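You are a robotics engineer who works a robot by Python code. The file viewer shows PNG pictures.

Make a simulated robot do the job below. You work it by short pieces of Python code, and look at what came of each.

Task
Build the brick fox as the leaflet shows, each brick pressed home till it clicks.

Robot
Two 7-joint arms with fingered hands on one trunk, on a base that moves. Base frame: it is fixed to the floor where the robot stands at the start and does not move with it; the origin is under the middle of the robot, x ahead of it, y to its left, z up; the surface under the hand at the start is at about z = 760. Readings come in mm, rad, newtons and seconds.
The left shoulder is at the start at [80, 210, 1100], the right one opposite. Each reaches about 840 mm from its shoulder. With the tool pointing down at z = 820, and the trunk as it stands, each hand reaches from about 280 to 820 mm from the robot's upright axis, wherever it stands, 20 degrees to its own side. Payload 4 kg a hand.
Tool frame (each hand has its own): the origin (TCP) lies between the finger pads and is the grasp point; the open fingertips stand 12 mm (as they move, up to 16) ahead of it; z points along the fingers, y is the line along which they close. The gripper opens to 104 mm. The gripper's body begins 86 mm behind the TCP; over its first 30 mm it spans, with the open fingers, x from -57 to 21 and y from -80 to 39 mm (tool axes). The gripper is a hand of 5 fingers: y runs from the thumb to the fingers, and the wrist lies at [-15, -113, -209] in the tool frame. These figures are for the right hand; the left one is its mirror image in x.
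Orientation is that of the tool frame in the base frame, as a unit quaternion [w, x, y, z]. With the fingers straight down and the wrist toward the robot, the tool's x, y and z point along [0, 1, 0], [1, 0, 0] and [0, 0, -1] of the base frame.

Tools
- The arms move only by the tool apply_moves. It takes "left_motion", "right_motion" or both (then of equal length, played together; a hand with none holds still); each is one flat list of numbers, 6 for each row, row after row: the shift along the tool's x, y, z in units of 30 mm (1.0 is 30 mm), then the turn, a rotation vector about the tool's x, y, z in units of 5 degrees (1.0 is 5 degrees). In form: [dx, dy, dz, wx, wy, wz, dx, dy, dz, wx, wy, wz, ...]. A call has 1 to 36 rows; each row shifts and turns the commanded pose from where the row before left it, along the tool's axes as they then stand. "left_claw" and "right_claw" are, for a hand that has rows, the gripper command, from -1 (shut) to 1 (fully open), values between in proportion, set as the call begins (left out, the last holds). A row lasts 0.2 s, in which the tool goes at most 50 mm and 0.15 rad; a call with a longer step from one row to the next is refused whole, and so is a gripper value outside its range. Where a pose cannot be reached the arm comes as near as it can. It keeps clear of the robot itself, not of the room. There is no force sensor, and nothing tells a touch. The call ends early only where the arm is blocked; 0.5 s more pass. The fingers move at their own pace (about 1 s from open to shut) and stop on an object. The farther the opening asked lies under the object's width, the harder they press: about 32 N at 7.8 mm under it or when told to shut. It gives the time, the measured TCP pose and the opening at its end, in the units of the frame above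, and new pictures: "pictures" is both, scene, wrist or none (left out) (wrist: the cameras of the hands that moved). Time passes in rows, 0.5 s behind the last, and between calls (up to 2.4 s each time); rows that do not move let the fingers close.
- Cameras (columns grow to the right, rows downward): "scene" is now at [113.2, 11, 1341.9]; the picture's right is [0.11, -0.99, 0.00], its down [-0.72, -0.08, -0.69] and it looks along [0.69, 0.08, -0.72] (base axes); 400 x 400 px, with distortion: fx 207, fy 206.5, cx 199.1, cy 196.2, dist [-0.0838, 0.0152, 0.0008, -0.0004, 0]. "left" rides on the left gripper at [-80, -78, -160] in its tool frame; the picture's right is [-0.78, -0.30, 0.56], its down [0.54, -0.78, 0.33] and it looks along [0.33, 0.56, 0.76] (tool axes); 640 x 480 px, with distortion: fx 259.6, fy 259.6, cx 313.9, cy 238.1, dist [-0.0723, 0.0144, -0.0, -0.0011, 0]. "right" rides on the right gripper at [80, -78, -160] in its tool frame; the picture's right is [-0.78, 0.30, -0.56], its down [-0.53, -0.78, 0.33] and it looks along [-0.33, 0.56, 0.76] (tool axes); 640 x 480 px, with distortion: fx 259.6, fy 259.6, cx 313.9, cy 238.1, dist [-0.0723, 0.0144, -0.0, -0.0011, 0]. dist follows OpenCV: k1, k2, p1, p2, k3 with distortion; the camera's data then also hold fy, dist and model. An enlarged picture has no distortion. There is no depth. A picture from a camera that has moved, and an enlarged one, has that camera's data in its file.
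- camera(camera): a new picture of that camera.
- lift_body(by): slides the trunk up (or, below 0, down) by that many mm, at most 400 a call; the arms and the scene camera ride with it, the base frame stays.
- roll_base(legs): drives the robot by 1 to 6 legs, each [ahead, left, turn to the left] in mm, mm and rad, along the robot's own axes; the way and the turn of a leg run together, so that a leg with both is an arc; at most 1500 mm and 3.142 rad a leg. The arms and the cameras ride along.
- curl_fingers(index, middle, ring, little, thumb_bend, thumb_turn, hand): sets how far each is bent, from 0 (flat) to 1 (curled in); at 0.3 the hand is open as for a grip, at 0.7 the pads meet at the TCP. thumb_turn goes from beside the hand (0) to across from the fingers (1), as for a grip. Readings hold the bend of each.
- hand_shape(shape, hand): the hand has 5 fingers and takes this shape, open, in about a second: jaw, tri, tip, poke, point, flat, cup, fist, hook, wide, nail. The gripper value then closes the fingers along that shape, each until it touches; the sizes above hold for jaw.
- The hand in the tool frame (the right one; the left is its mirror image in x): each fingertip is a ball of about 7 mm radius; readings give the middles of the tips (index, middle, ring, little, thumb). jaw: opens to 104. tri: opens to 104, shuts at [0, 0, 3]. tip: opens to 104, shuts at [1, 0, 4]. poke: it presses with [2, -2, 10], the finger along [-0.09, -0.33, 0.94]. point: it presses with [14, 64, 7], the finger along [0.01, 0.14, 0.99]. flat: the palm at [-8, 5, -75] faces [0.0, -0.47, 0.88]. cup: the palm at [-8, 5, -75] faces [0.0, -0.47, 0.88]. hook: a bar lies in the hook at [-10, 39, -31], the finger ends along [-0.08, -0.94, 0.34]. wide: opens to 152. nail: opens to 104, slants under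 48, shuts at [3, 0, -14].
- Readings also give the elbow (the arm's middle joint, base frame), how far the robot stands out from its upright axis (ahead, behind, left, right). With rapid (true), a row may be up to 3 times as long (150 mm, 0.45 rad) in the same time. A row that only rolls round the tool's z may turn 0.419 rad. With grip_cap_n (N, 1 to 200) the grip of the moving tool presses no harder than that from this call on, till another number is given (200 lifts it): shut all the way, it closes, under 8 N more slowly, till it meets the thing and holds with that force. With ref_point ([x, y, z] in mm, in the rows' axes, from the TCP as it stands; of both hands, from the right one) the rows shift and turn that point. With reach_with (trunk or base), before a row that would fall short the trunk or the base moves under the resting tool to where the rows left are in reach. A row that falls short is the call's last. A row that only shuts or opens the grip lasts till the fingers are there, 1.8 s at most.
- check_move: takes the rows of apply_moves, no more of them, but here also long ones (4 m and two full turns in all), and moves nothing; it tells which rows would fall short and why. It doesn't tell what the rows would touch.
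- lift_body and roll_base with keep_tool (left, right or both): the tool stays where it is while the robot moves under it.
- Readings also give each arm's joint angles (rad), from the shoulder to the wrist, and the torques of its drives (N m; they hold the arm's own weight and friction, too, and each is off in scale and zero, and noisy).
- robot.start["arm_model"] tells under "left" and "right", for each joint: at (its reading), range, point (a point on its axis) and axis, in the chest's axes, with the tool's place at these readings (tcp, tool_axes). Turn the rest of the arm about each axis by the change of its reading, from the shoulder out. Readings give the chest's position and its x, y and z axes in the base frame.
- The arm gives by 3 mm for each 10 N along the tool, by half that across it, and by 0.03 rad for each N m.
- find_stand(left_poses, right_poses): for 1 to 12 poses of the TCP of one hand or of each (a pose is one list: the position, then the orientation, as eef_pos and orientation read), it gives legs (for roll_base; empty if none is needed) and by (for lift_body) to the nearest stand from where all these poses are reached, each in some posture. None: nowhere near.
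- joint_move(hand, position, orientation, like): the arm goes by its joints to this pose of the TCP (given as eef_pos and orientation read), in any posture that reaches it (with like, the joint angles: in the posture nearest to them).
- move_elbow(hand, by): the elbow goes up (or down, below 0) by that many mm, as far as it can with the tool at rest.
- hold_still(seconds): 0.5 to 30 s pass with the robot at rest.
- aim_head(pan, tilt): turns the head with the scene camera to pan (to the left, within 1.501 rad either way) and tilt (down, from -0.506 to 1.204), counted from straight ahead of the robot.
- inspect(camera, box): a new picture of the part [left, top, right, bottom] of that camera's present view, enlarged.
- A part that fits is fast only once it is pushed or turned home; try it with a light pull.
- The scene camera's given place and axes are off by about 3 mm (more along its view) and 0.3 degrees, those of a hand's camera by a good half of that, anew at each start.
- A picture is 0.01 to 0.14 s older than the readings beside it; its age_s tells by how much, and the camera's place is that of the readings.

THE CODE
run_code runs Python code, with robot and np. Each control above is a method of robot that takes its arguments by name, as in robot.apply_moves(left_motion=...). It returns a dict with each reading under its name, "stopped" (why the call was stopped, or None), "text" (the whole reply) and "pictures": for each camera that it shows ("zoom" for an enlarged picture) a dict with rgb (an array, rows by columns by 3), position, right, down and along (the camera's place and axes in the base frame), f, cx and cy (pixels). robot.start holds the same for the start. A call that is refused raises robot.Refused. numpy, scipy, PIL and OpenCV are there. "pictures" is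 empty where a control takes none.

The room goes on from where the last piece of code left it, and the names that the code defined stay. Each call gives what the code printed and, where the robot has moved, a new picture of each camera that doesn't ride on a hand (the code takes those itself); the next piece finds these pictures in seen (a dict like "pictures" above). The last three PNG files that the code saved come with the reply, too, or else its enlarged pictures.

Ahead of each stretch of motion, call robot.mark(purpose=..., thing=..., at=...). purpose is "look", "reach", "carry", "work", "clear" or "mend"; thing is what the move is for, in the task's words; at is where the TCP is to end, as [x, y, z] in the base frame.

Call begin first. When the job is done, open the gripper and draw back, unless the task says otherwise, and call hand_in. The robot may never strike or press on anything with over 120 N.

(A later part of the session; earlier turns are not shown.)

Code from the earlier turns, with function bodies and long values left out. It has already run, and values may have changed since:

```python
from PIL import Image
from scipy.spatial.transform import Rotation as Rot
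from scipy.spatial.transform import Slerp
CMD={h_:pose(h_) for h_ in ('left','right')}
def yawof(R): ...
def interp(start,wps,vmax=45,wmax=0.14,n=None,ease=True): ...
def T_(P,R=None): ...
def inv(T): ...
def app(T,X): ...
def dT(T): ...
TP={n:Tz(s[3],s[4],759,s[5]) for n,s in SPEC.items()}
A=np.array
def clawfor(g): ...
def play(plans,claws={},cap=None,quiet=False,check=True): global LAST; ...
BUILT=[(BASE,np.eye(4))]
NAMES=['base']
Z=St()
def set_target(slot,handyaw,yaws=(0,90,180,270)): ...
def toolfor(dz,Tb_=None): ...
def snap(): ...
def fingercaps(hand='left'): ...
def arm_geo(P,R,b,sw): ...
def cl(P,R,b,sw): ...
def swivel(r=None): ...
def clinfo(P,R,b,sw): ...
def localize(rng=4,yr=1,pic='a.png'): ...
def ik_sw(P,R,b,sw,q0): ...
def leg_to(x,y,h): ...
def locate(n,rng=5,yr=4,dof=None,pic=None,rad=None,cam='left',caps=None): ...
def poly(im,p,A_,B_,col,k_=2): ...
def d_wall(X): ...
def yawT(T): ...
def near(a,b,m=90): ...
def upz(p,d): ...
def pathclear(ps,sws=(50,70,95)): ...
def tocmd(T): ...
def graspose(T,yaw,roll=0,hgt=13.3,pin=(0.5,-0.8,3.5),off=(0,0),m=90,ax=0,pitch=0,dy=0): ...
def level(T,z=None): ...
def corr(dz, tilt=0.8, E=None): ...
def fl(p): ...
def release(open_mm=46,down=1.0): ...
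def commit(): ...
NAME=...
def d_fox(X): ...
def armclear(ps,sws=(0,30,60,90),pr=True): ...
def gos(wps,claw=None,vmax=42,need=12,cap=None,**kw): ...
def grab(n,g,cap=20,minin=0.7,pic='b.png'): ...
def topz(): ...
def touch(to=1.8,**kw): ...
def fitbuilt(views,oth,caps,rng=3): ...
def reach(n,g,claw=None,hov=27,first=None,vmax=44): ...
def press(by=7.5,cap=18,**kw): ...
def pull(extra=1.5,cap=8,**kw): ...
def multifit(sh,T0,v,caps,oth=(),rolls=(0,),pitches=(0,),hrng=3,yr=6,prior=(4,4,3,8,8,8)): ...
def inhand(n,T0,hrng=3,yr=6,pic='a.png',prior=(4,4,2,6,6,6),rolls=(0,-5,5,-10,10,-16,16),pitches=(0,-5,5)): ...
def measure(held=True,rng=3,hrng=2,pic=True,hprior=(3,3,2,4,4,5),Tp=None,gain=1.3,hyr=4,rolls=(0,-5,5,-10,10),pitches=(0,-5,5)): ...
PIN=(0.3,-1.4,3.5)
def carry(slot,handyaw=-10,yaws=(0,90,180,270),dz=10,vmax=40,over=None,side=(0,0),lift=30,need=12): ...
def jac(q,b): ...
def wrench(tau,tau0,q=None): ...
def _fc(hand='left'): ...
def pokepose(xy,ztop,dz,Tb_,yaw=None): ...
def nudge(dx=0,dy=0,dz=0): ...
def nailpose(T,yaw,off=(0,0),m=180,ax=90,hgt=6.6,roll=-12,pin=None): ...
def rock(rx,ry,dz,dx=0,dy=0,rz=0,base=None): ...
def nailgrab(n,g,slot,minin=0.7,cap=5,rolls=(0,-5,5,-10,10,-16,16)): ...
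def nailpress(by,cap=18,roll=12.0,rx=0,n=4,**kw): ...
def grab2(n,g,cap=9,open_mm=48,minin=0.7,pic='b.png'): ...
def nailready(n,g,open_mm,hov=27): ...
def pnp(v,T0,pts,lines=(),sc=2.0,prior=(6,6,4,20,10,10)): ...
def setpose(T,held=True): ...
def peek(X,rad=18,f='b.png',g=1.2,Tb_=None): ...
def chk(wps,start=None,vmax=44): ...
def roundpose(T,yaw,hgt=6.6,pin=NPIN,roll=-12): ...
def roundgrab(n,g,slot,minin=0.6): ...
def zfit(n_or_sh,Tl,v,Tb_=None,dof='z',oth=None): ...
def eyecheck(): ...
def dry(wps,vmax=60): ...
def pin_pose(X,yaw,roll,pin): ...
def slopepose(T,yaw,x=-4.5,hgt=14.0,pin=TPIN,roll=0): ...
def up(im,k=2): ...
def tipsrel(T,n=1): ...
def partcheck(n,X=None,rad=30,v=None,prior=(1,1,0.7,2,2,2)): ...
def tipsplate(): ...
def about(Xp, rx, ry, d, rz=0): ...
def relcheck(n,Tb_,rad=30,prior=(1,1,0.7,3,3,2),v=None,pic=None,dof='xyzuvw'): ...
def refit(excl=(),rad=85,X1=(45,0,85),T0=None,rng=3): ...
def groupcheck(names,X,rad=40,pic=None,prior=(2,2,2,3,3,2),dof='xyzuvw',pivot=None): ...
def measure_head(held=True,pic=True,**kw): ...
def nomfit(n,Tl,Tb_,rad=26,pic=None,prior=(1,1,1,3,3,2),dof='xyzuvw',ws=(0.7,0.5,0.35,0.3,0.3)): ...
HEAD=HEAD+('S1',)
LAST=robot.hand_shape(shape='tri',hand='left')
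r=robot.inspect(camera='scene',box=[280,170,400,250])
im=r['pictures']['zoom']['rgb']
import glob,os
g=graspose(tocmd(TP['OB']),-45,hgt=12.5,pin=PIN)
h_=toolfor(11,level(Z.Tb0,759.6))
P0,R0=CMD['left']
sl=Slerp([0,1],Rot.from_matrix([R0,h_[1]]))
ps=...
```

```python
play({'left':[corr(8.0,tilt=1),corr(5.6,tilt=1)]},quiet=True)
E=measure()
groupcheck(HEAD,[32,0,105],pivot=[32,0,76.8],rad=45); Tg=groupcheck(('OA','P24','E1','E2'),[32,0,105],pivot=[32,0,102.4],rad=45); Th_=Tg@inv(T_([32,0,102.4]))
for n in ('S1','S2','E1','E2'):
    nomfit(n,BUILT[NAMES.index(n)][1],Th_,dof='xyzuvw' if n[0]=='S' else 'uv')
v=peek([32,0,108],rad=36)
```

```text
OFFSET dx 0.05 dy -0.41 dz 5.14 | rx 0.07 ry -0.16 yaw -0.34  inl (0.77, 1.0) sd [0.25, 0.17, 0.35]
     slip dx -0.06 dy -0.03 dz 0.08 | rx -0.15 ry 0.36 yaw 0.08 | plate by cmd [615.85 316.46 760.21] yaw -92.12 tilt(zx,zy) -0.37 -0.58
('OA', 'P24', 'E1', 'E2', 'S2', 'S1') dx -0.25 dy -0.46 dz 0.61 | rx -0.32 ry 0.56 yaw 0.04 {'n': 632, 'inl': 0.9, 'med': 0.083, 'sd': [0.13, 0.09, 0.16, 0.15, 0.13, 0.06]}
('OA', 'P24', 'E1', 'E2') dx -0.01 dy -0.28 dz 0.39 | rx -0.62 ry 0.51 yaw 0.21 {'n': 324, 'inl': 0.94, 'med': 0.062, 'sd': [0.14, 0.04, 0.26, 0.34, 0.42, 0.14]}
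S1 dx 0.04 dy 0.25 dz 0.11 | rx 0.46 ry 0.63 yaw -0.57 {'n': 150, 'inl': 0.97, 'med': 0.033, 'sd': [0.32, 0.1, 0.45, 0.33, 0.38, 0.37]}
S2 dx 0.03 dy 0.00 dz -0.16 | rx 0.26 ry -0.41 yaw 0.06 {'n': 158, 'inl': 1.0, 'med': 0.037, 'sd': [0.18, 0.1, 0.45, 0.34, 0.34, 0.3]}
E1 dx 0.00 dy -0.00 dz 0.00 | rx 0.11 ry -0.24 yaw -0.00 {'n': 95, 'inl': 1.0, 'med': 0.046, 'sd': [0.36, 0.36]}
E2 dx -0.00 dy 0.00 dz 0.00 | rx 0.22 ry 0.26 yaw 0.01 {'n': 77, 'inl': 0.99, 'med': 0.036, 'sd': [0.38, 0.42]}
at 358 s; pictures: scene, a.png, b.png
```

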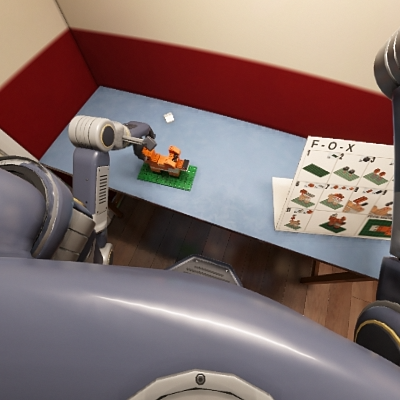

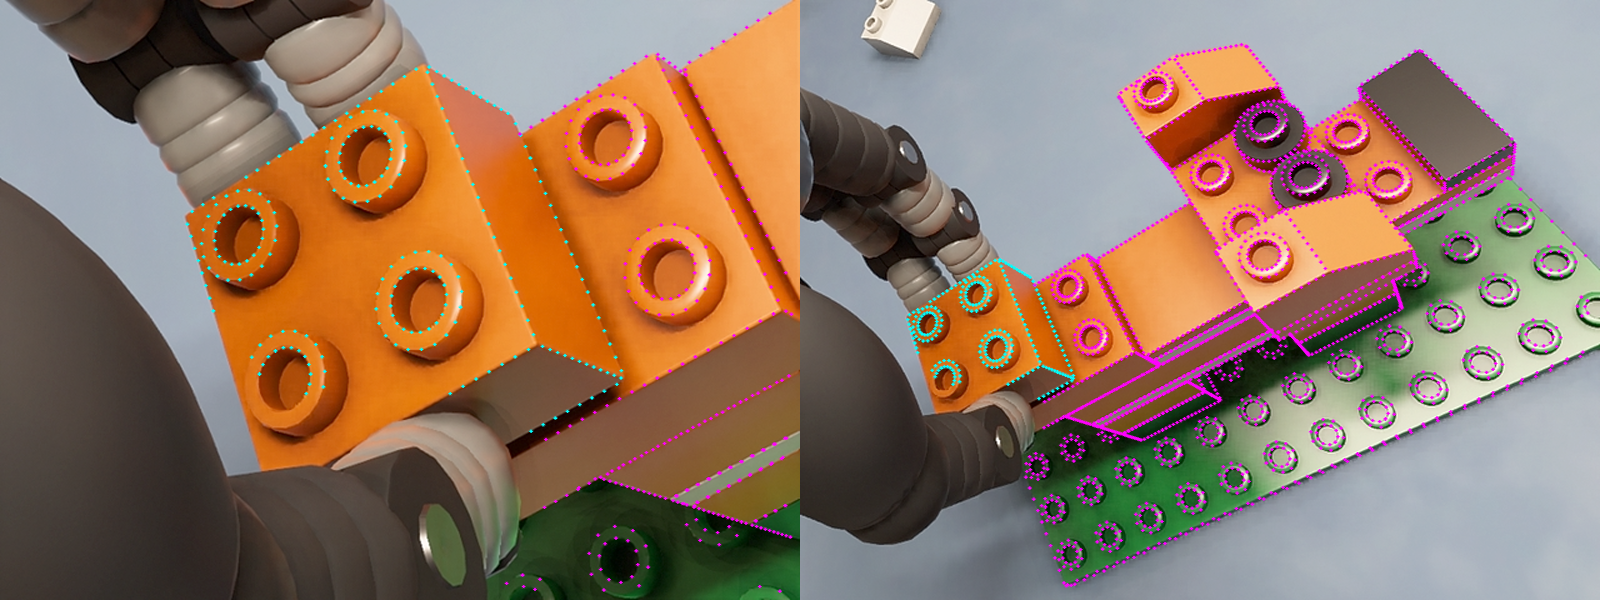

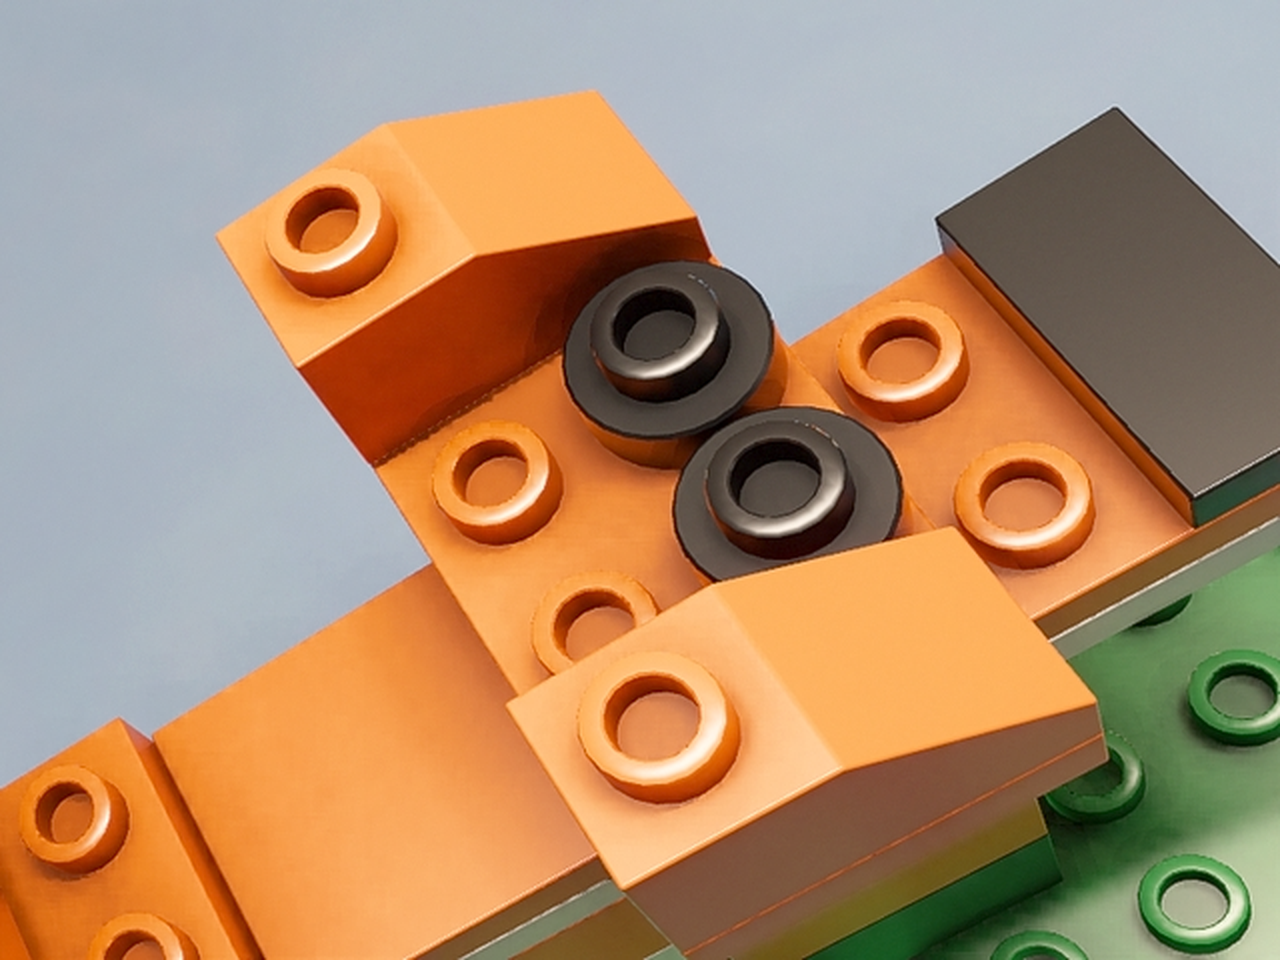

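```python
robot.mark(purpose='work',thing='press '+NAME[Z.n]+' home',at=fl(corr(0)[0])); Z.zfree=Z.Tbc[2,3]
play({'left':[corr(4.0),corr(1.9)]},quiet=True); print(LAST['left_joint torques'])
E=measure(pic=False); print('squeeze',Z.zfree-Z.Tbc[2,3])
if np.hypot(E[0,3],E[1,3])<0.7 and E[2,3]<3.7:
    if press(by=10.5,cap=22): print(pull(extra=1.2,cap=10,pic='b.png'))
```

```text
[-1.51, 4.13, 2.5, 4.31, 0.27, 0.86, 0.25]
  OFFSET dx -0.31 dy 0.10 dz 2.97 | rx -0.14 ry -0.14 yaw -0.05  inl (0.78, 0.99) sd [0.25, 0.17, 0.34]
     slip dx 0.06 dy 0.16 dz 0.19 | rx 0.18 ry -0.05 yaw -0.17 | plate by cmd [615.42 316.45 759.19] yaw -92.25 tilt(zx,zy) -0.35 -0.73
squeeze 1.0204687731103377
press, torques [-1.57, 2.45, 1.55, 0.35, 0.15, -0.55, 0.15]
  OFFSET dx -0.22 dy -0.03 dz -0.35 | rx 0.04 ry -0.02 yaw 0.19  inl (0.77, 0.99) sd [0.28, 0.18, 0.37]
     slip dx 0.18 dy 0.05 dz 1.27 | rx 0.25 ry 0.11 yaw 0.24 | plate by cmd [614.81 316.33 753.48] yaw -92.24 tilt(zx,zy) 0.09 -0.52
  squeeze of the arm 6.7 mm
pull
  OFFSET dx -0.14 dy -0.16 dz -0.14 | rx -0.05 ry 0.03 yaw 0.23  inl (0.76, 1.0) sd [0.27, 0.18, 0.37]
     slip dx -0.14 dy 0.28 dz -1.31 | rx -0.41 ry -0.20 yaw -0.01 | plate by cmd [615.41 316.51 759.77] yaw -92.29 tilt(zx,zy) -0.41 -0.66
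True
at 361 s; pictures: scene, a.png, b.png
```

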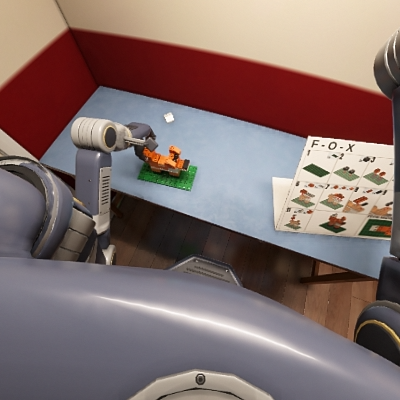

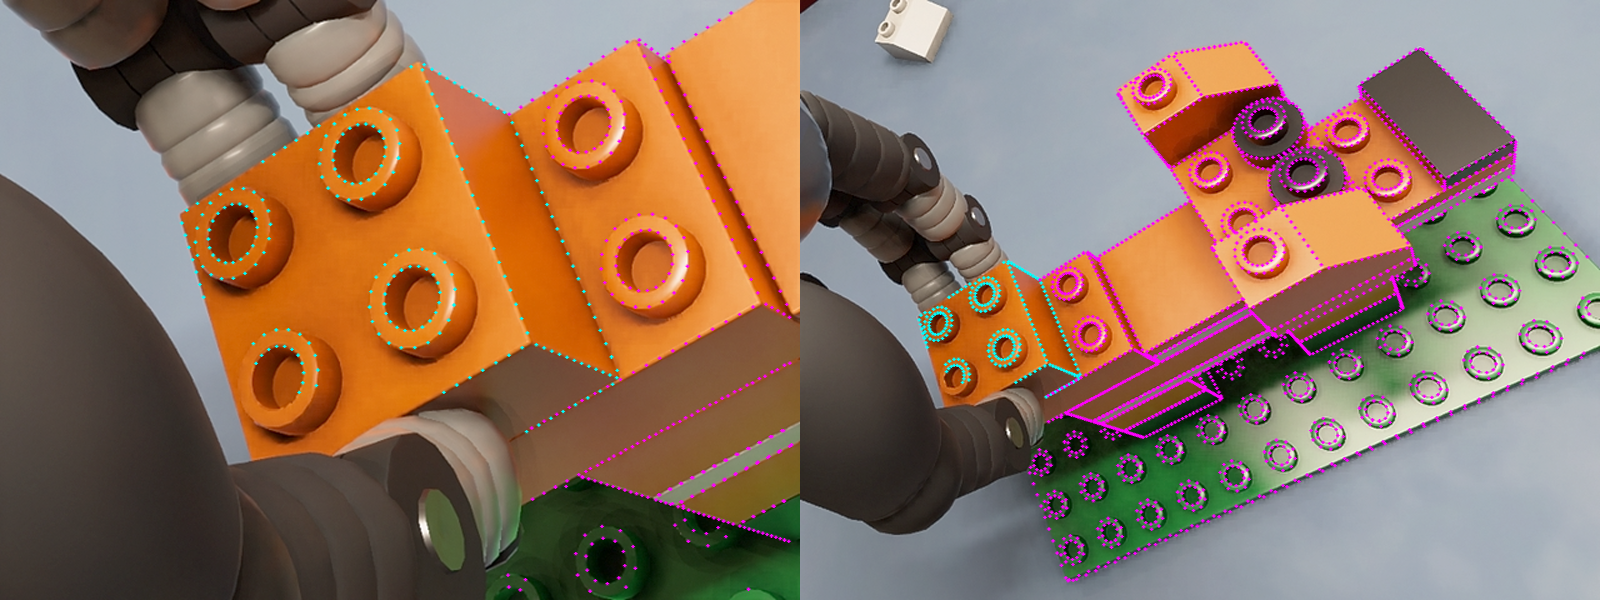

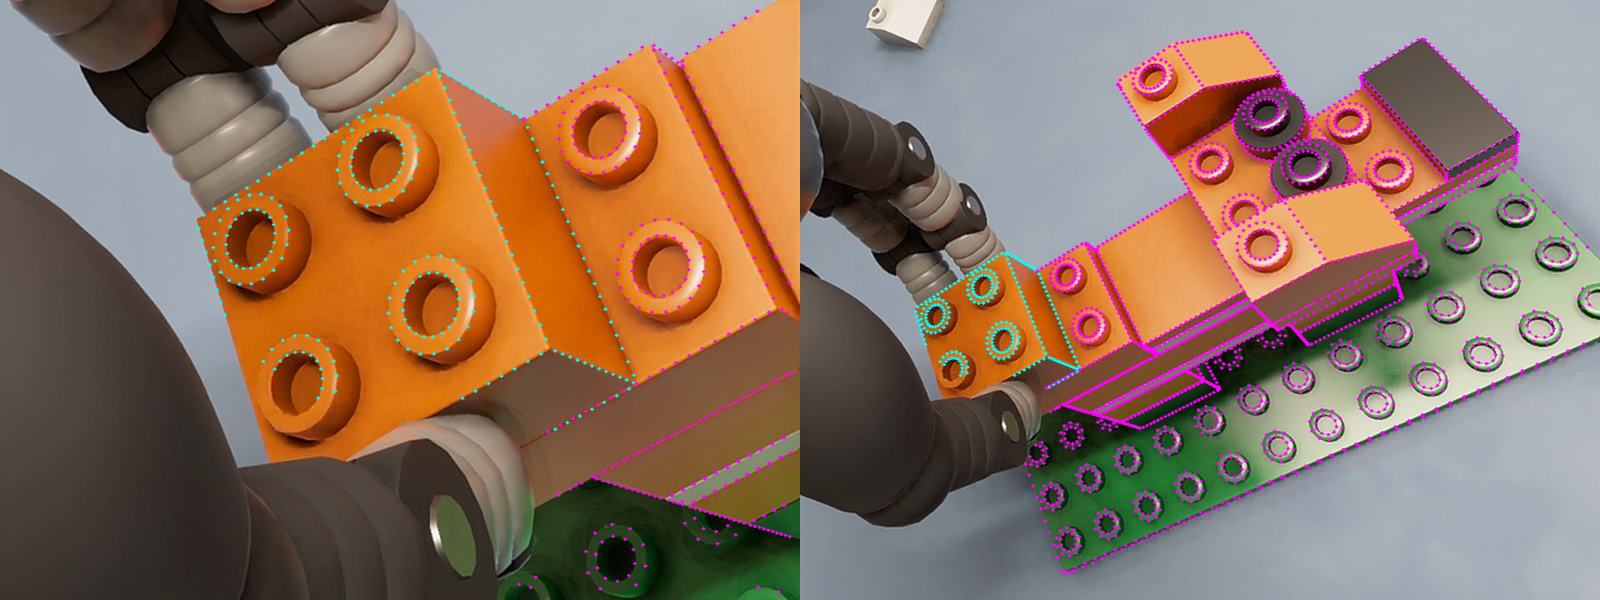

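```python
print(np.array(LAST['left_fingertips']))
release(46,down=1.0); commit()
g=graspose(TP['WS'],-50,hgt=10.2,pin=PIN,off=(-2,0),m=180,ax=90); print(g[0],yawof(g[1]))
robot.mark(purpose='reach',thing=NAME['WS'],at=fl(g[0]))
P0,R0=CMD['left']; sl=Slerp([0,1],Rot.from_matrix([R0,g[1]]))
ps=interp(CMD['left'],[(P0+[1,0,34],R0),(P0+[90,6,36],sl(0.4).as_matrix()),(g[0]+[-10,0,48],sl(0.97).as_matrix()),upz(g,28)],vmax=44)
assert armclear(ps,sws=(20,50,90))>12
play({'left':ps}); snap()
TP['WS']=locate('WS',rng=6,yr=6,dof='xyzw',pic='a.png')
```

```text
[[ -9.2  19.9   4.3]
 [  9.1  20.3   3.5]
 [ 25.   -5.2 -65.5]
 [ 37.2  -4.6 -69.9]
 [ -1.7 -22.5   3. ]]
[862.21949165 375.25670925 773.18039599] -50.9236556694936
  clear fox/leaflet/wall/left wall [ 90. 337.  30. 147.]
left t 365.1 P [860.9 376.7 800.5] yaw -50.8 P-cmd [-1.3  1.4 -0.7] rot err [-0.33  0.25  0.08] gap 45.1 stopped None 
   q [0.618, 1.079, -0.841, 0.592, 1.297, -1.178, -1.112] elbow [498.4, 459.0, 1013.3] chest z 1168.5
WS [861.89 376.27 758.83] yaw -140.91 tilt(zx,zy) 0.00 0.00 inl 0.95 n 225 moved [ 1.9  1.  -0.6]
at 365 s; pictures: scene, a.png
```

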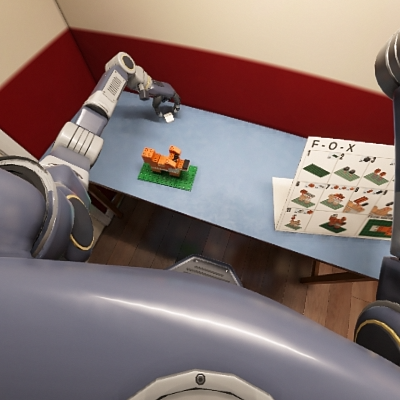

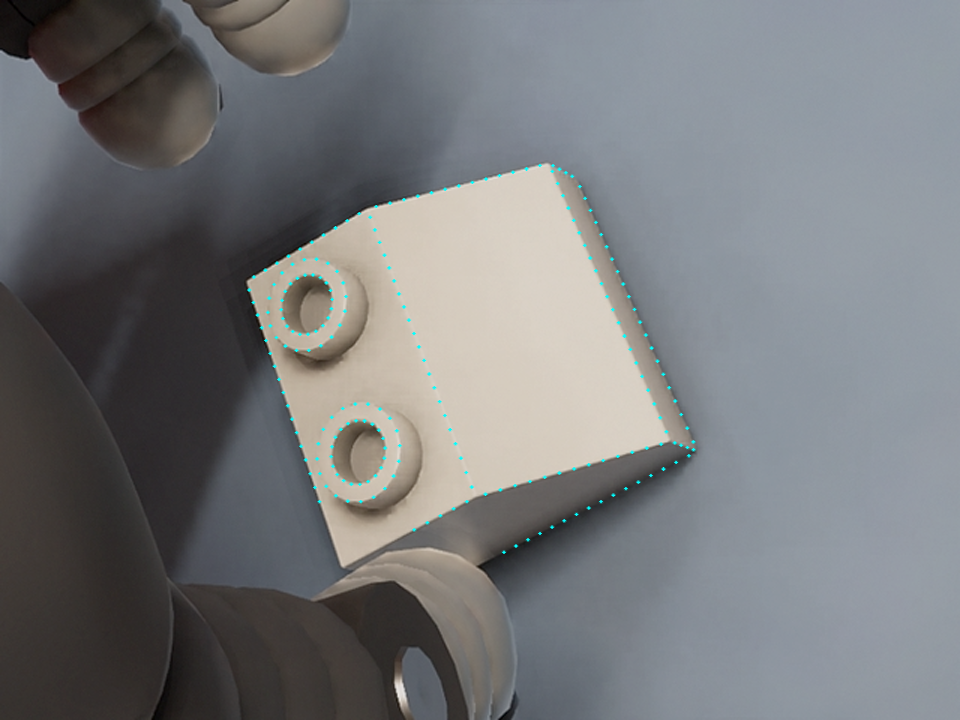

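```python
Tw=tocmd(TP['WS']); g=graspose(Tw,-50,hgt=10.2,pin=PIN,off=(-2,0),m=180,ax=90); d=CMD['left'][0][2]-g[0][2]
play({'left':[upz(g,d*0.6),upz(g,d*0.18),g]},quiet=True); snap()
TP['WS']=locate('WS',rng=3,yr=2,dof='xyzw',rad=30); Tw=tocmd(TP['WS'])
tp=app(inv(TP['WS'])@Z.tT,np.array(LAST['left_fingertips'])[[0,1,4]]); print(tp.round(1))
assert 7.5<tp[0,2]<11.5 and tp[0,0]<9 and tp[1,0]>-14.5
play({'left':[g]},{'left':-1},cap=9)
q=inhand('WS',Tw); print(app(inv(Z.H),np.array(LAST['left_fingertips'])[[0,1,4]]).round(1))
```

```text
WS [862.16 375.45 759.01] yaw -141.00 tilt(zx,zy) 0.00 0.00 inl 0.96 n 206 moved [ 0.3 -0.8  0.2]
[[  7.5  30.2   8.6]
 [-11.1  30.5   9.2]
 [ -1.7 -30.2   9. ]]
left t 367.5 P [863.2 376.5 773. ] yaw -50.7 P-cmd [-1.3  0.2 -1. ] rot err [-0.26  0.39  0.37] gap 28.1 stopped None 
   q [0.576, 1.066, -0.819, 0.489, 1.307, -1.129, -1.192] elbow [505.2, 450.0, 1009.7] chest z 1168.5
  held [860.50 376.22 759.87] yaw -138.84 tilt(zx,zy) 1.03 -0.05 inl 0.97 in tool [-1.9  -2.5  12.29] tips [[-8.7, 19.1, 4.5], [8.5, 19.5, 4.2], [-1.4, -22.8, 3.3]]
[[  7.5  21.3   8.1]
 [ -9.7  22.2   8.4]
 [ -1.1 -20.4   8.7]]
at 367 s; pictures: scene, a.png
```

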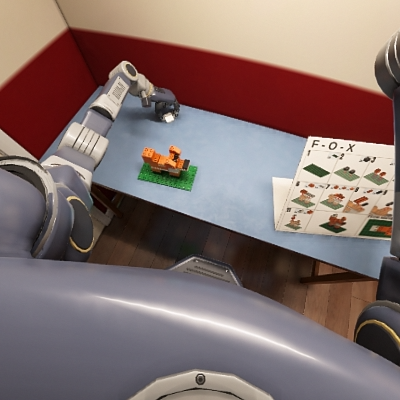

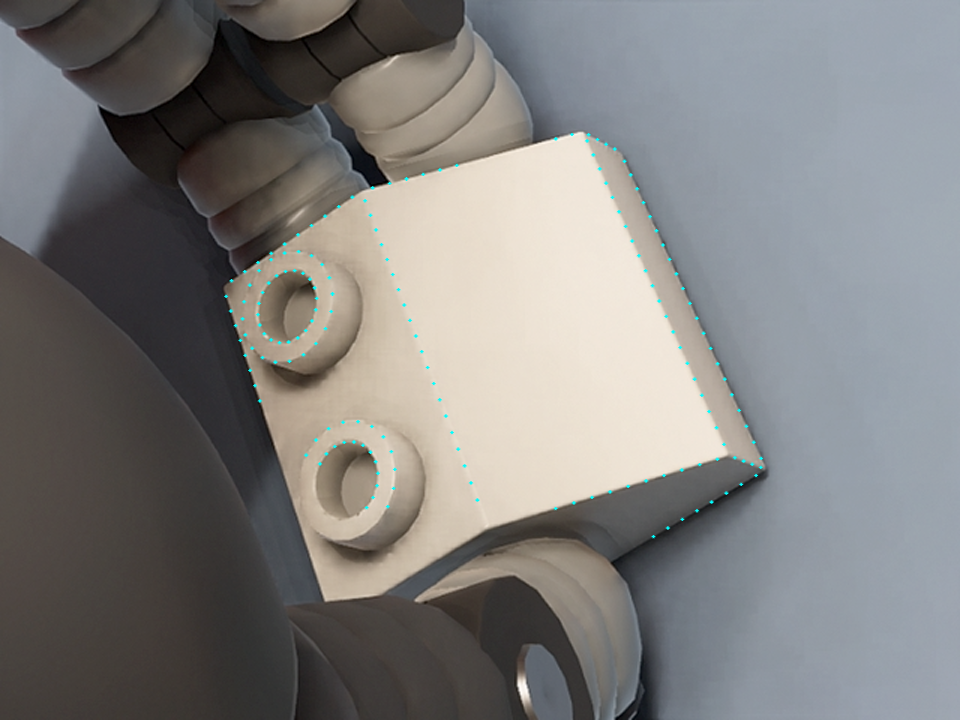

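```python
Tb_=level(Z.Tb0,759.6); Tb_[:3,3]+=[2,-4.5,0]; Z.Tb0=Tb_.copy(); Z.Tb=Tb_.copy(); set_target('tip',-181,(180,)); h_=toolfor(12,Tb_); print(h_[0],yawof(h_[1]))
robot.mark(purpose='carry',thing=NAME['WS']+' to its place on the fox',at=fl(toolfor(0,Tb_)[0]))
P0,R0=CMD['left']; sl=Slerp([0,1],Rot.from_matrix([R0,h_[1]])); print([round(yawof(sl(f).as_matrix())) for f in (0,0.25,0.5,0.75,1)])
wp=[(P0+[-8,0,30],sl(0.03).as_matrix()),(A([770,372,872.]),sl(0.35).as_matrix()),(A([685,365,912.]),sl(0.75).as_matrix()),(h_[0]+[8,0,14],sl(0.98).as_matrix()),h_]
ps=interp(CMD['left'],wp,vmax=40); print(len(ps)); assert armclear(ps,sws=(40,60,90,120))>15
play({'left':ps})
E=measure(rng=5,hrng=3,hyr=6)
```

```text
[616.85362666 358.27000373 892.72872349] 175.85019500127615
[-51, -84, -118, -151, 176]
18
  clear fox/leaflet/wall/left wall [112. 353.  34. 212.]
left t 371.6 P [616.9 358.2 892.9] yaw 176.2 P-cmd [ 0.  -0.1  0.2] rot err [0.01 0.   0.34] gap 27.5 stopped None 
   q [0.775, 1.562, -1.819, 1.311, 1.974, -1.89, -2.571] elbow [504.1, 521.2, 1174.7] chest z 1172.6
  OFFSET dx -1.76 dy 1.75 dz 11.68 | rx -0.39 ry 0.35 yaw 0.57  inl (0.84, 0.99) sd [0.26, 0.17, 0.37]
     slip dx -0.23 dy -0.22 dz 0.19 | rx 0.22 ry -0.13 yaw 0.27 | plate by cmd [615.88 309.61 760.30] yaw -92.59 tilt(zx,zy) -0.16 0.23
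at 372 s; pictures: scene, a.png
```

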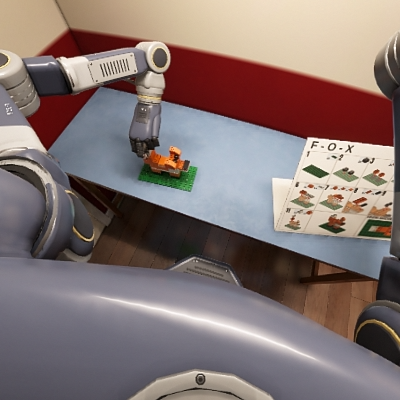

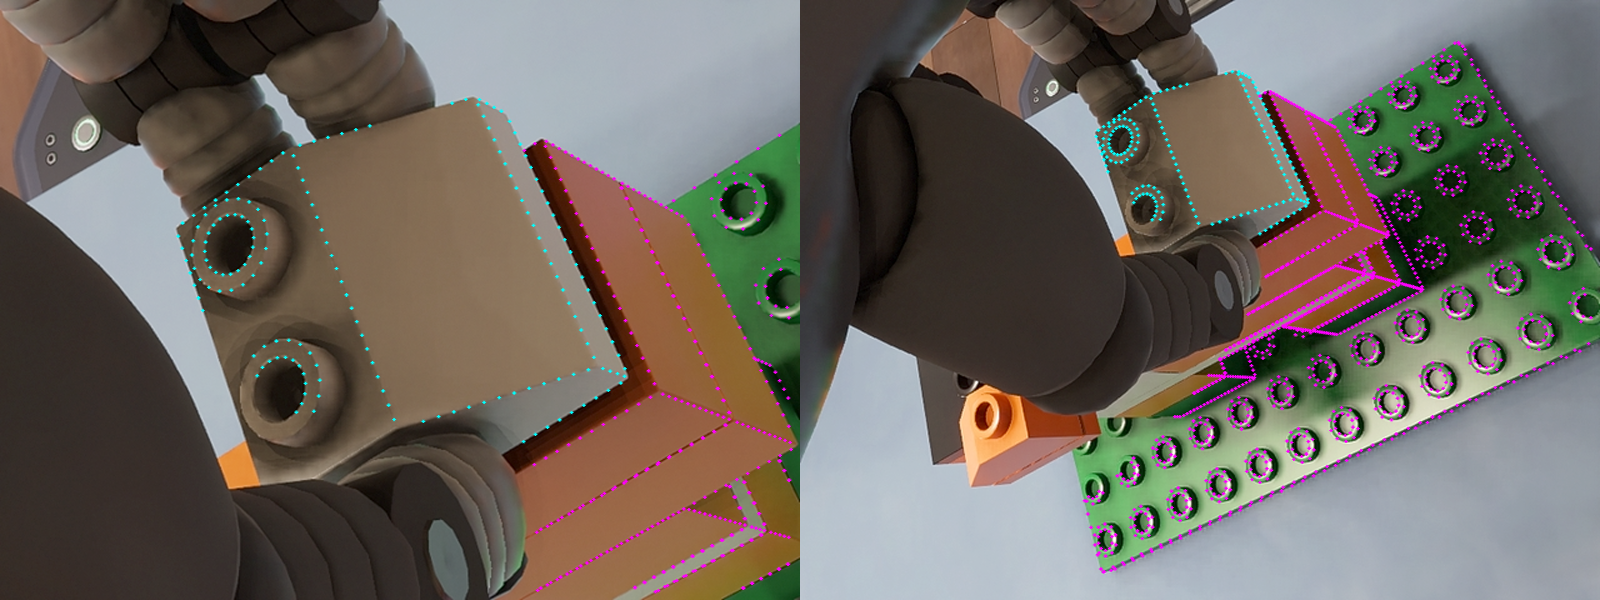

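```python
play({'left':[corr(8.5,tilt=1),corr(5.6,tilt=1)]},quiet=True)
E=measure()
if np.hypot(E[0,3],E[1,3])<1.3:
    robot.mark(purpose='work',thing='press '+NAME[Z.n]+' home',at=fl(corr(0)[0])); Z.zfree=Z.Tbc[2,3]; print(LAST['left_joint torques'])
    play({'left':[corr(4.4),corr(2.0)]},quiet=True); print(LAST['left_joint torques'])
    E=measure(pic='b.png'); print('squeeze',Z.zfree-Z.Tbc[2,3])
```

```text
OFFSET dx 0.19 dy 0.14 dz 5.75 | rx -0.27 ry -0.27 yaw -0.88  inl (0.84, 0.97) sd [0.27, 0.17, 0.37]
     slip dx 0.16 dy -0.19 dz -0.11 | rx -0.14 ry 0.04 yaw -0.80 | plate by cmd [616.83 310.38 759.86] yaw -92.51 tilt(zx,zy) -0.58 0.03
[-0.61, 12.12, 5.67, -0.08, 0.49, -0.68, 0.14]
[-1.08, 11.39, 5.18, -0.2, 0.15, -0.36, 0.07]
  OFFSET dx 0.01 dy -0.33 dz 3.15 | rx 0.23 ry 0.36 yaw 0.09  inl (0.85, 0.99) sd [0.27, 0.17, 0.37]
     slip dx 0.06 dy 0.05 dz 0.35 | rx 0.07 ry -0.43 yaw 0.44 | plate by cmd [616.68 310.51 759.04] yaw -92.17 tilt(zx,zy) -0.23 -0.01
squeeze 0.8209405882913643
at 373 s; pictures: scene, a.png, b.png
```

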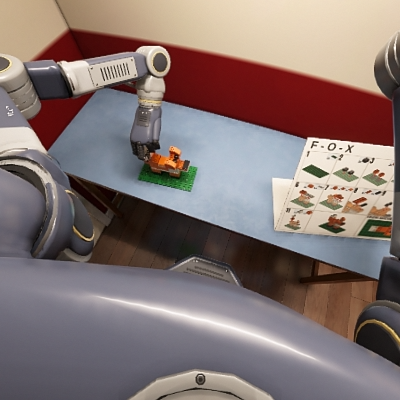

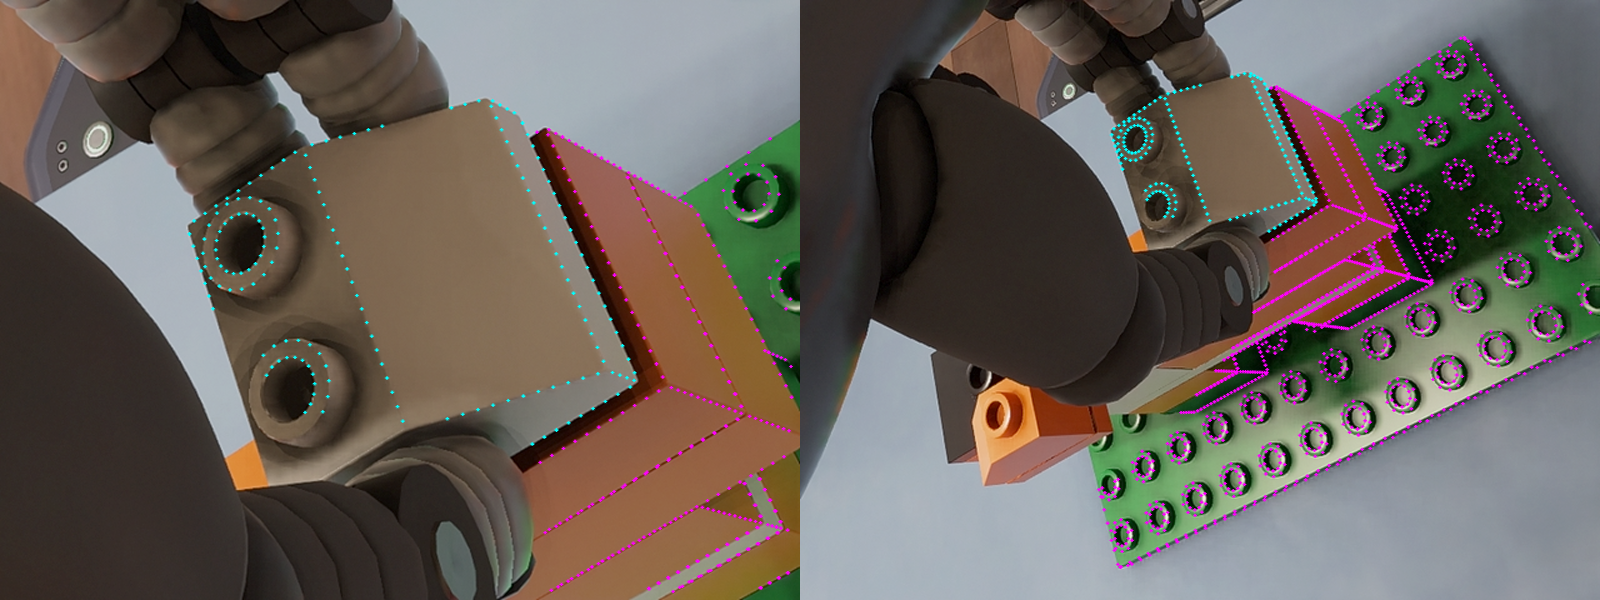

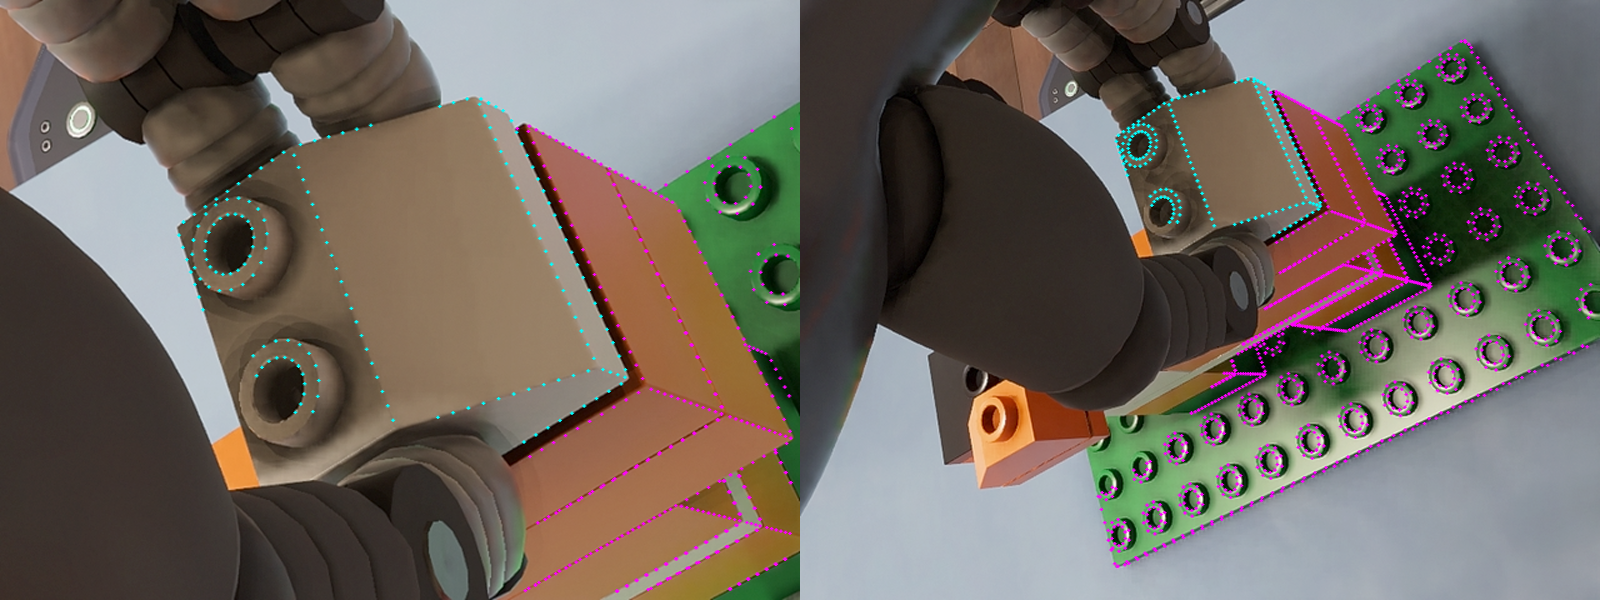

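```python
ok=press(by=10.5,cap=20); print(ok, dT(Z.Tbc))
v=peek([-54,10,100],rad=30)
```

```text
press, torques [-0.68, 6.93, 2.62, 0.76, 0.1, 0.89, -0.03]
  OFFSET dx 0.02 dy -0.32 dz -0.27 | rx 0.02 ry 0.04 yaw 0.08  inl (0.86, 0.98) sd [0.27, 0.17, 0.37]
     slip dx -0.05 dy -0.05 dz 1.09 | rx 0.23 ry 0.47 yaw 0.06 | plate by cmd [616.72 310.17 753.16] yaw -92.09 tilt(zx,zy) -0.21 0.14
  squeeze of the arm 6.7 mm
True [616.72 310.17 753.16] yaw -92.09 tilt(zx,zy) -0.21 0.14
at 374 s; pictures: scene, a.png, b.png
```

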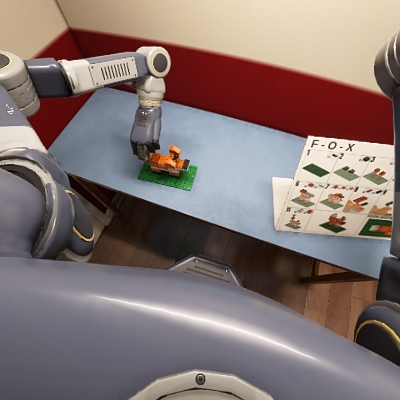

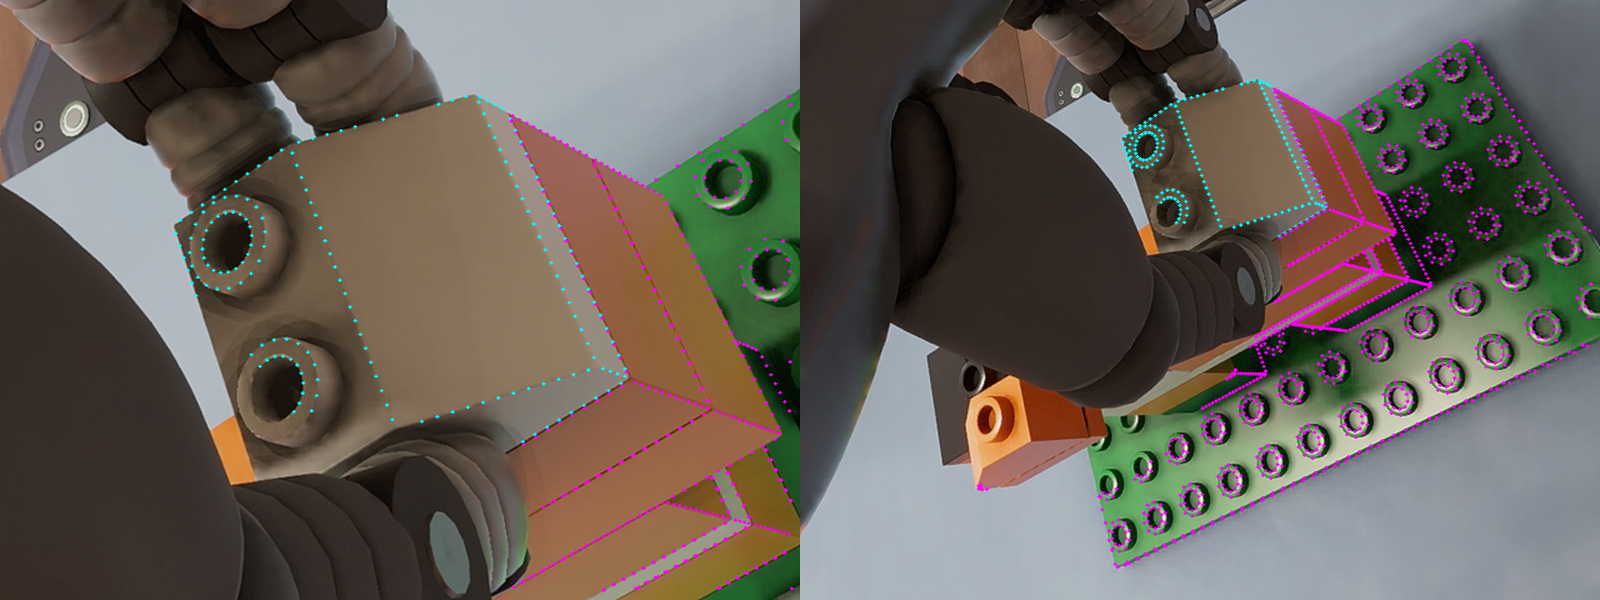

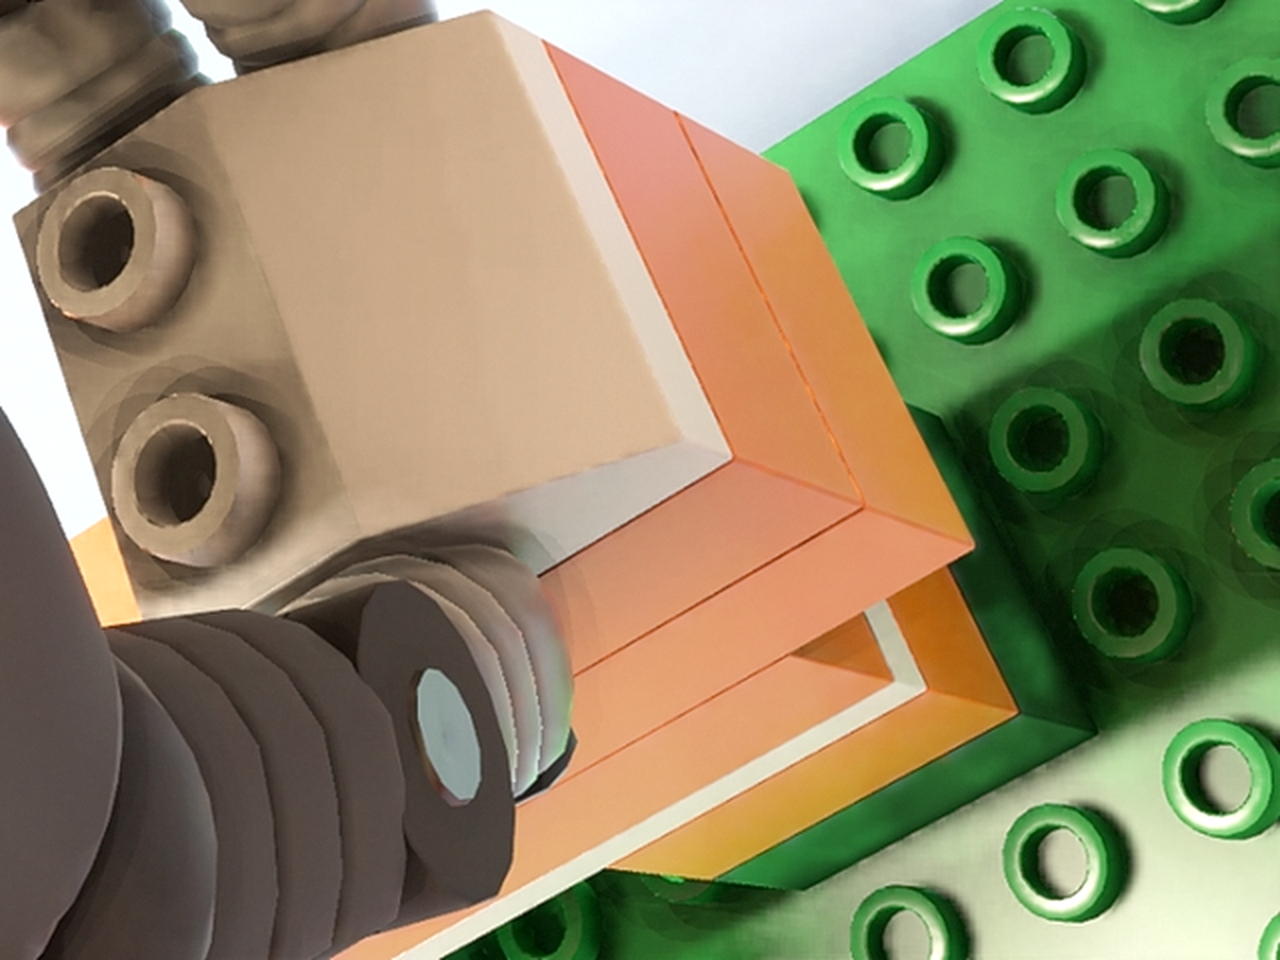

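```python
play({'left':[nudge(0,0,-1.8)]},quiet=True); print(LAST['left_joint torques']); E=measure(pic=False,hrng=2)
ok=pull(extra=1.0,cap=10,pic=False); print(ok,LAST['left_joint torques'])
v=peek([28,26,98],rad=18,f='a.png')
v=peek([-54,10,100],rad=30)
```

```text
[-1.22, 6.46, 1.86, 0.19, 0.07, 1.16, -0.07]
  OFFSET dx 0.06 dy -0.35 dz -0.37 | rx -0.03 ry 0.03 yaw 0.02  inl (0.86, 0.98) sd [0.26, 0.17, 0.37]
     slip dx -0.01 dy 0.00 dz 0.45 | rx 0.07 ry 0.02 yaw -0.05 | plate by cmd [616.72 310.18 751.92] yaw -92.08 tilt(zx,zy) -0.18 0.15
pull
  OFFSET dx -0.01 dy -0.23 dz -0.17 | rx 0.10 ry -0.02 yaw 0.15  inl (0.86, 0.98) sd [0.27, 0.17, 0.38]
     slip dx -0.51 dy -0.13 dz -1.02 | rx -0.21 ry -0.02 yaw -0.32 | plate by cmd [616.49 309.74 759.58] yaw -92.53 tilt(zx,zy) -0.27 0.08
True [-0.84, 11.11, 5.25, 0.2, 0.39, -0.34, 0.21]
at 376 s; pictures: scene, a.png, b.png
```

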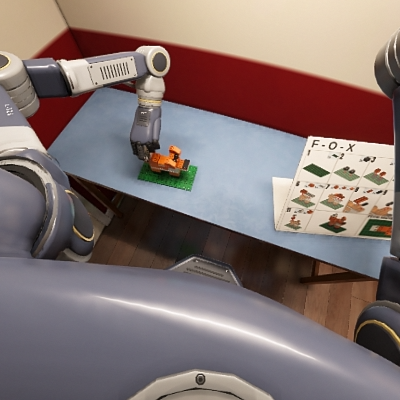

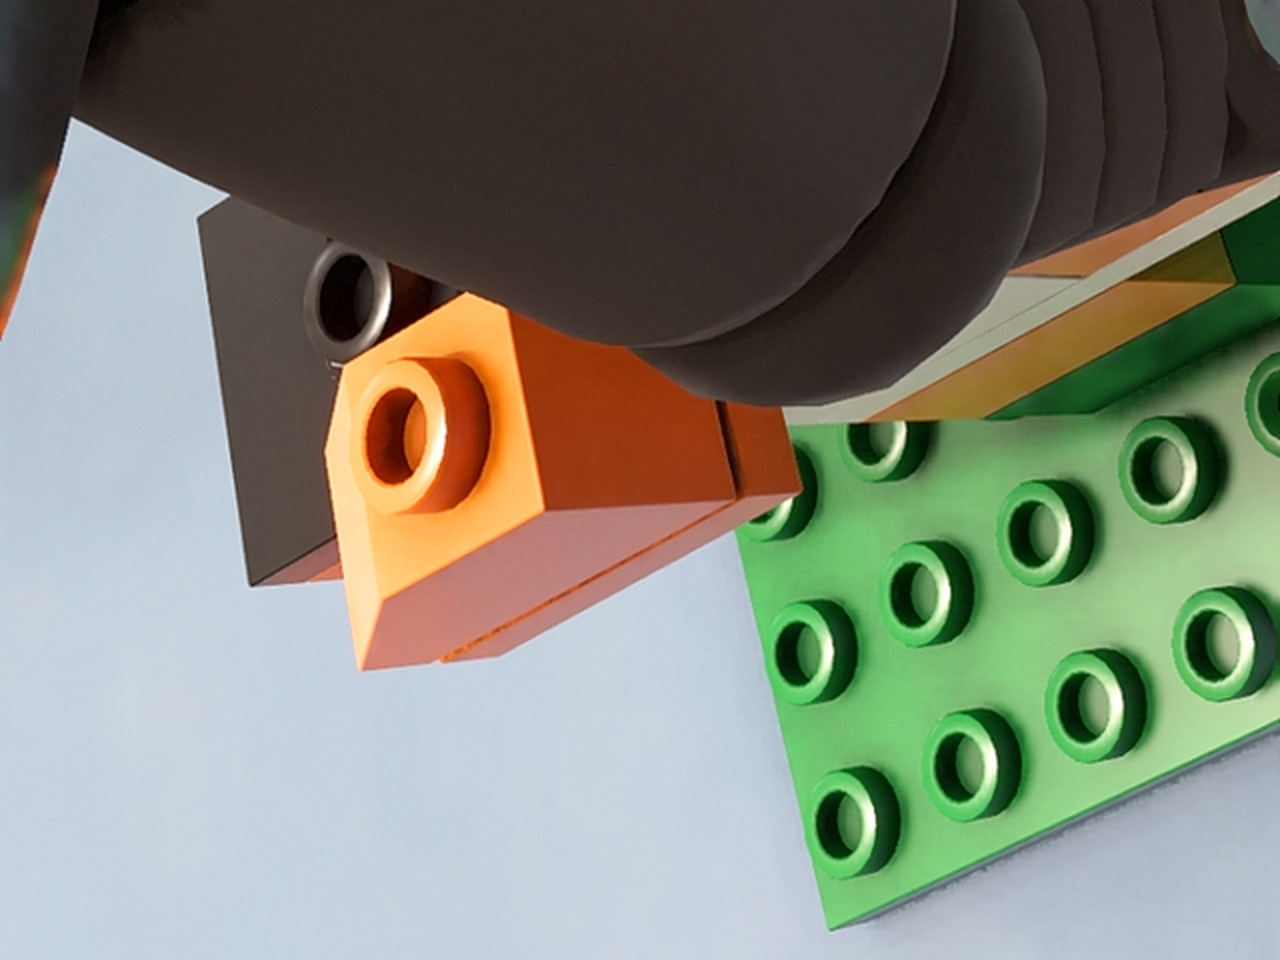

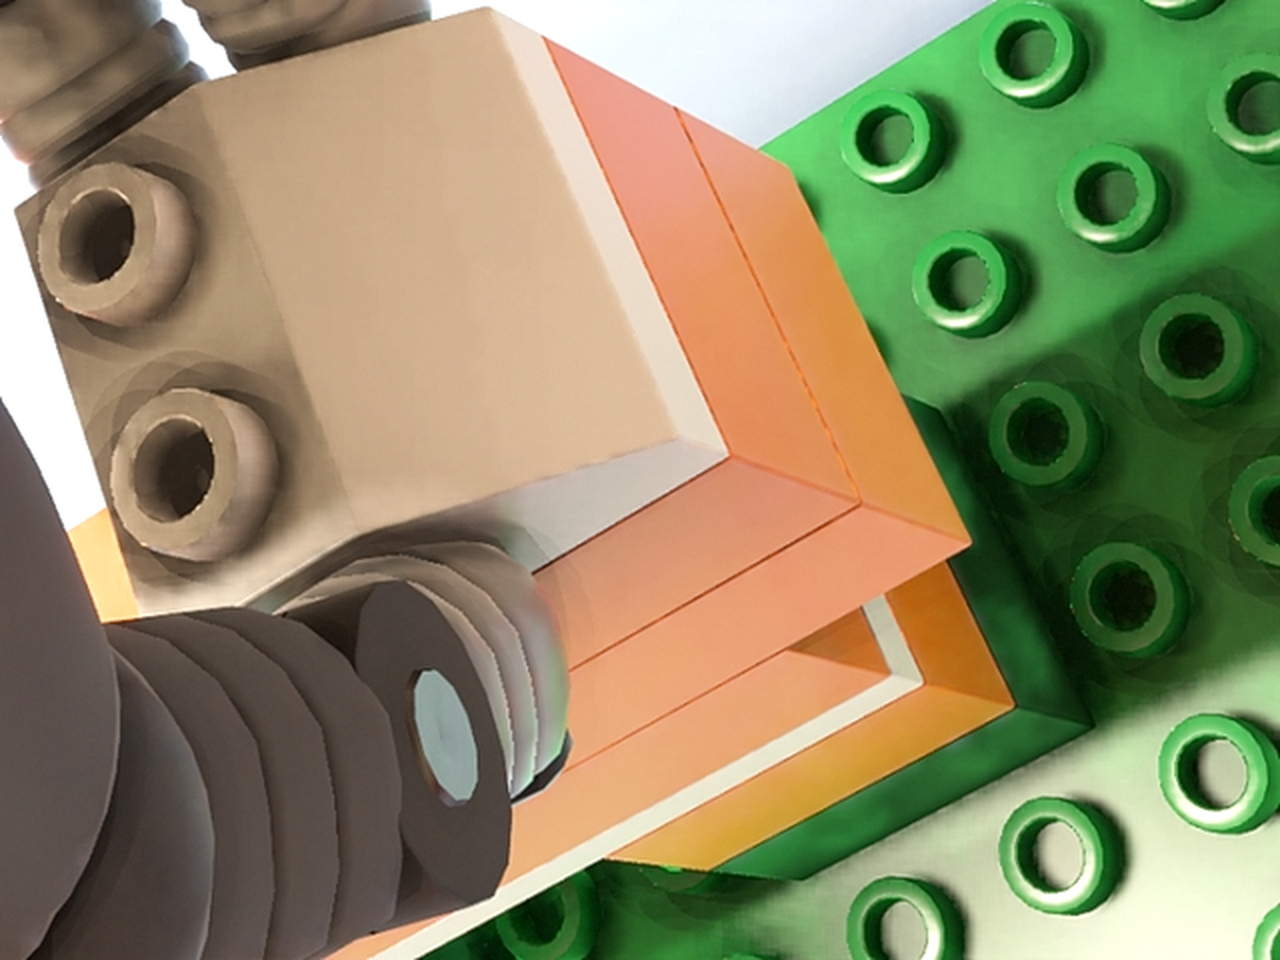

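```python
release(46,down=0.8); commit()
play({'left':[nudge(0,0,8),nudge(0,0,22),nudge(2,0,33)]},quiet=True)
v=refit(X1=(0,10,100),rng=4); Z.Tb0=level(Z.Tbc,759.7)
print(app(inv(Z.Tb)@Z.tT,np.array(LAST['left_fingertips'])).round(1))
v=peek([22,0,100],rad=30,f='a.png')
v=peek([-10,10,70],rad=80,f='b.png')
```

```text
plate [614.76 309.14 759.50] yaw -92.30 tilt(zx,zy) -0.20 0.16 0.85 2777
[[-52.8 -31.9 147.9]
 [-36.1 -33.1 147.2]
 [-19.9   4.1 207.5]
 [ -8.9   5.9 214. ]
 [-42.8  28.3 148.6]]
at 379 s; pictures: scene, a.png, b.png
```

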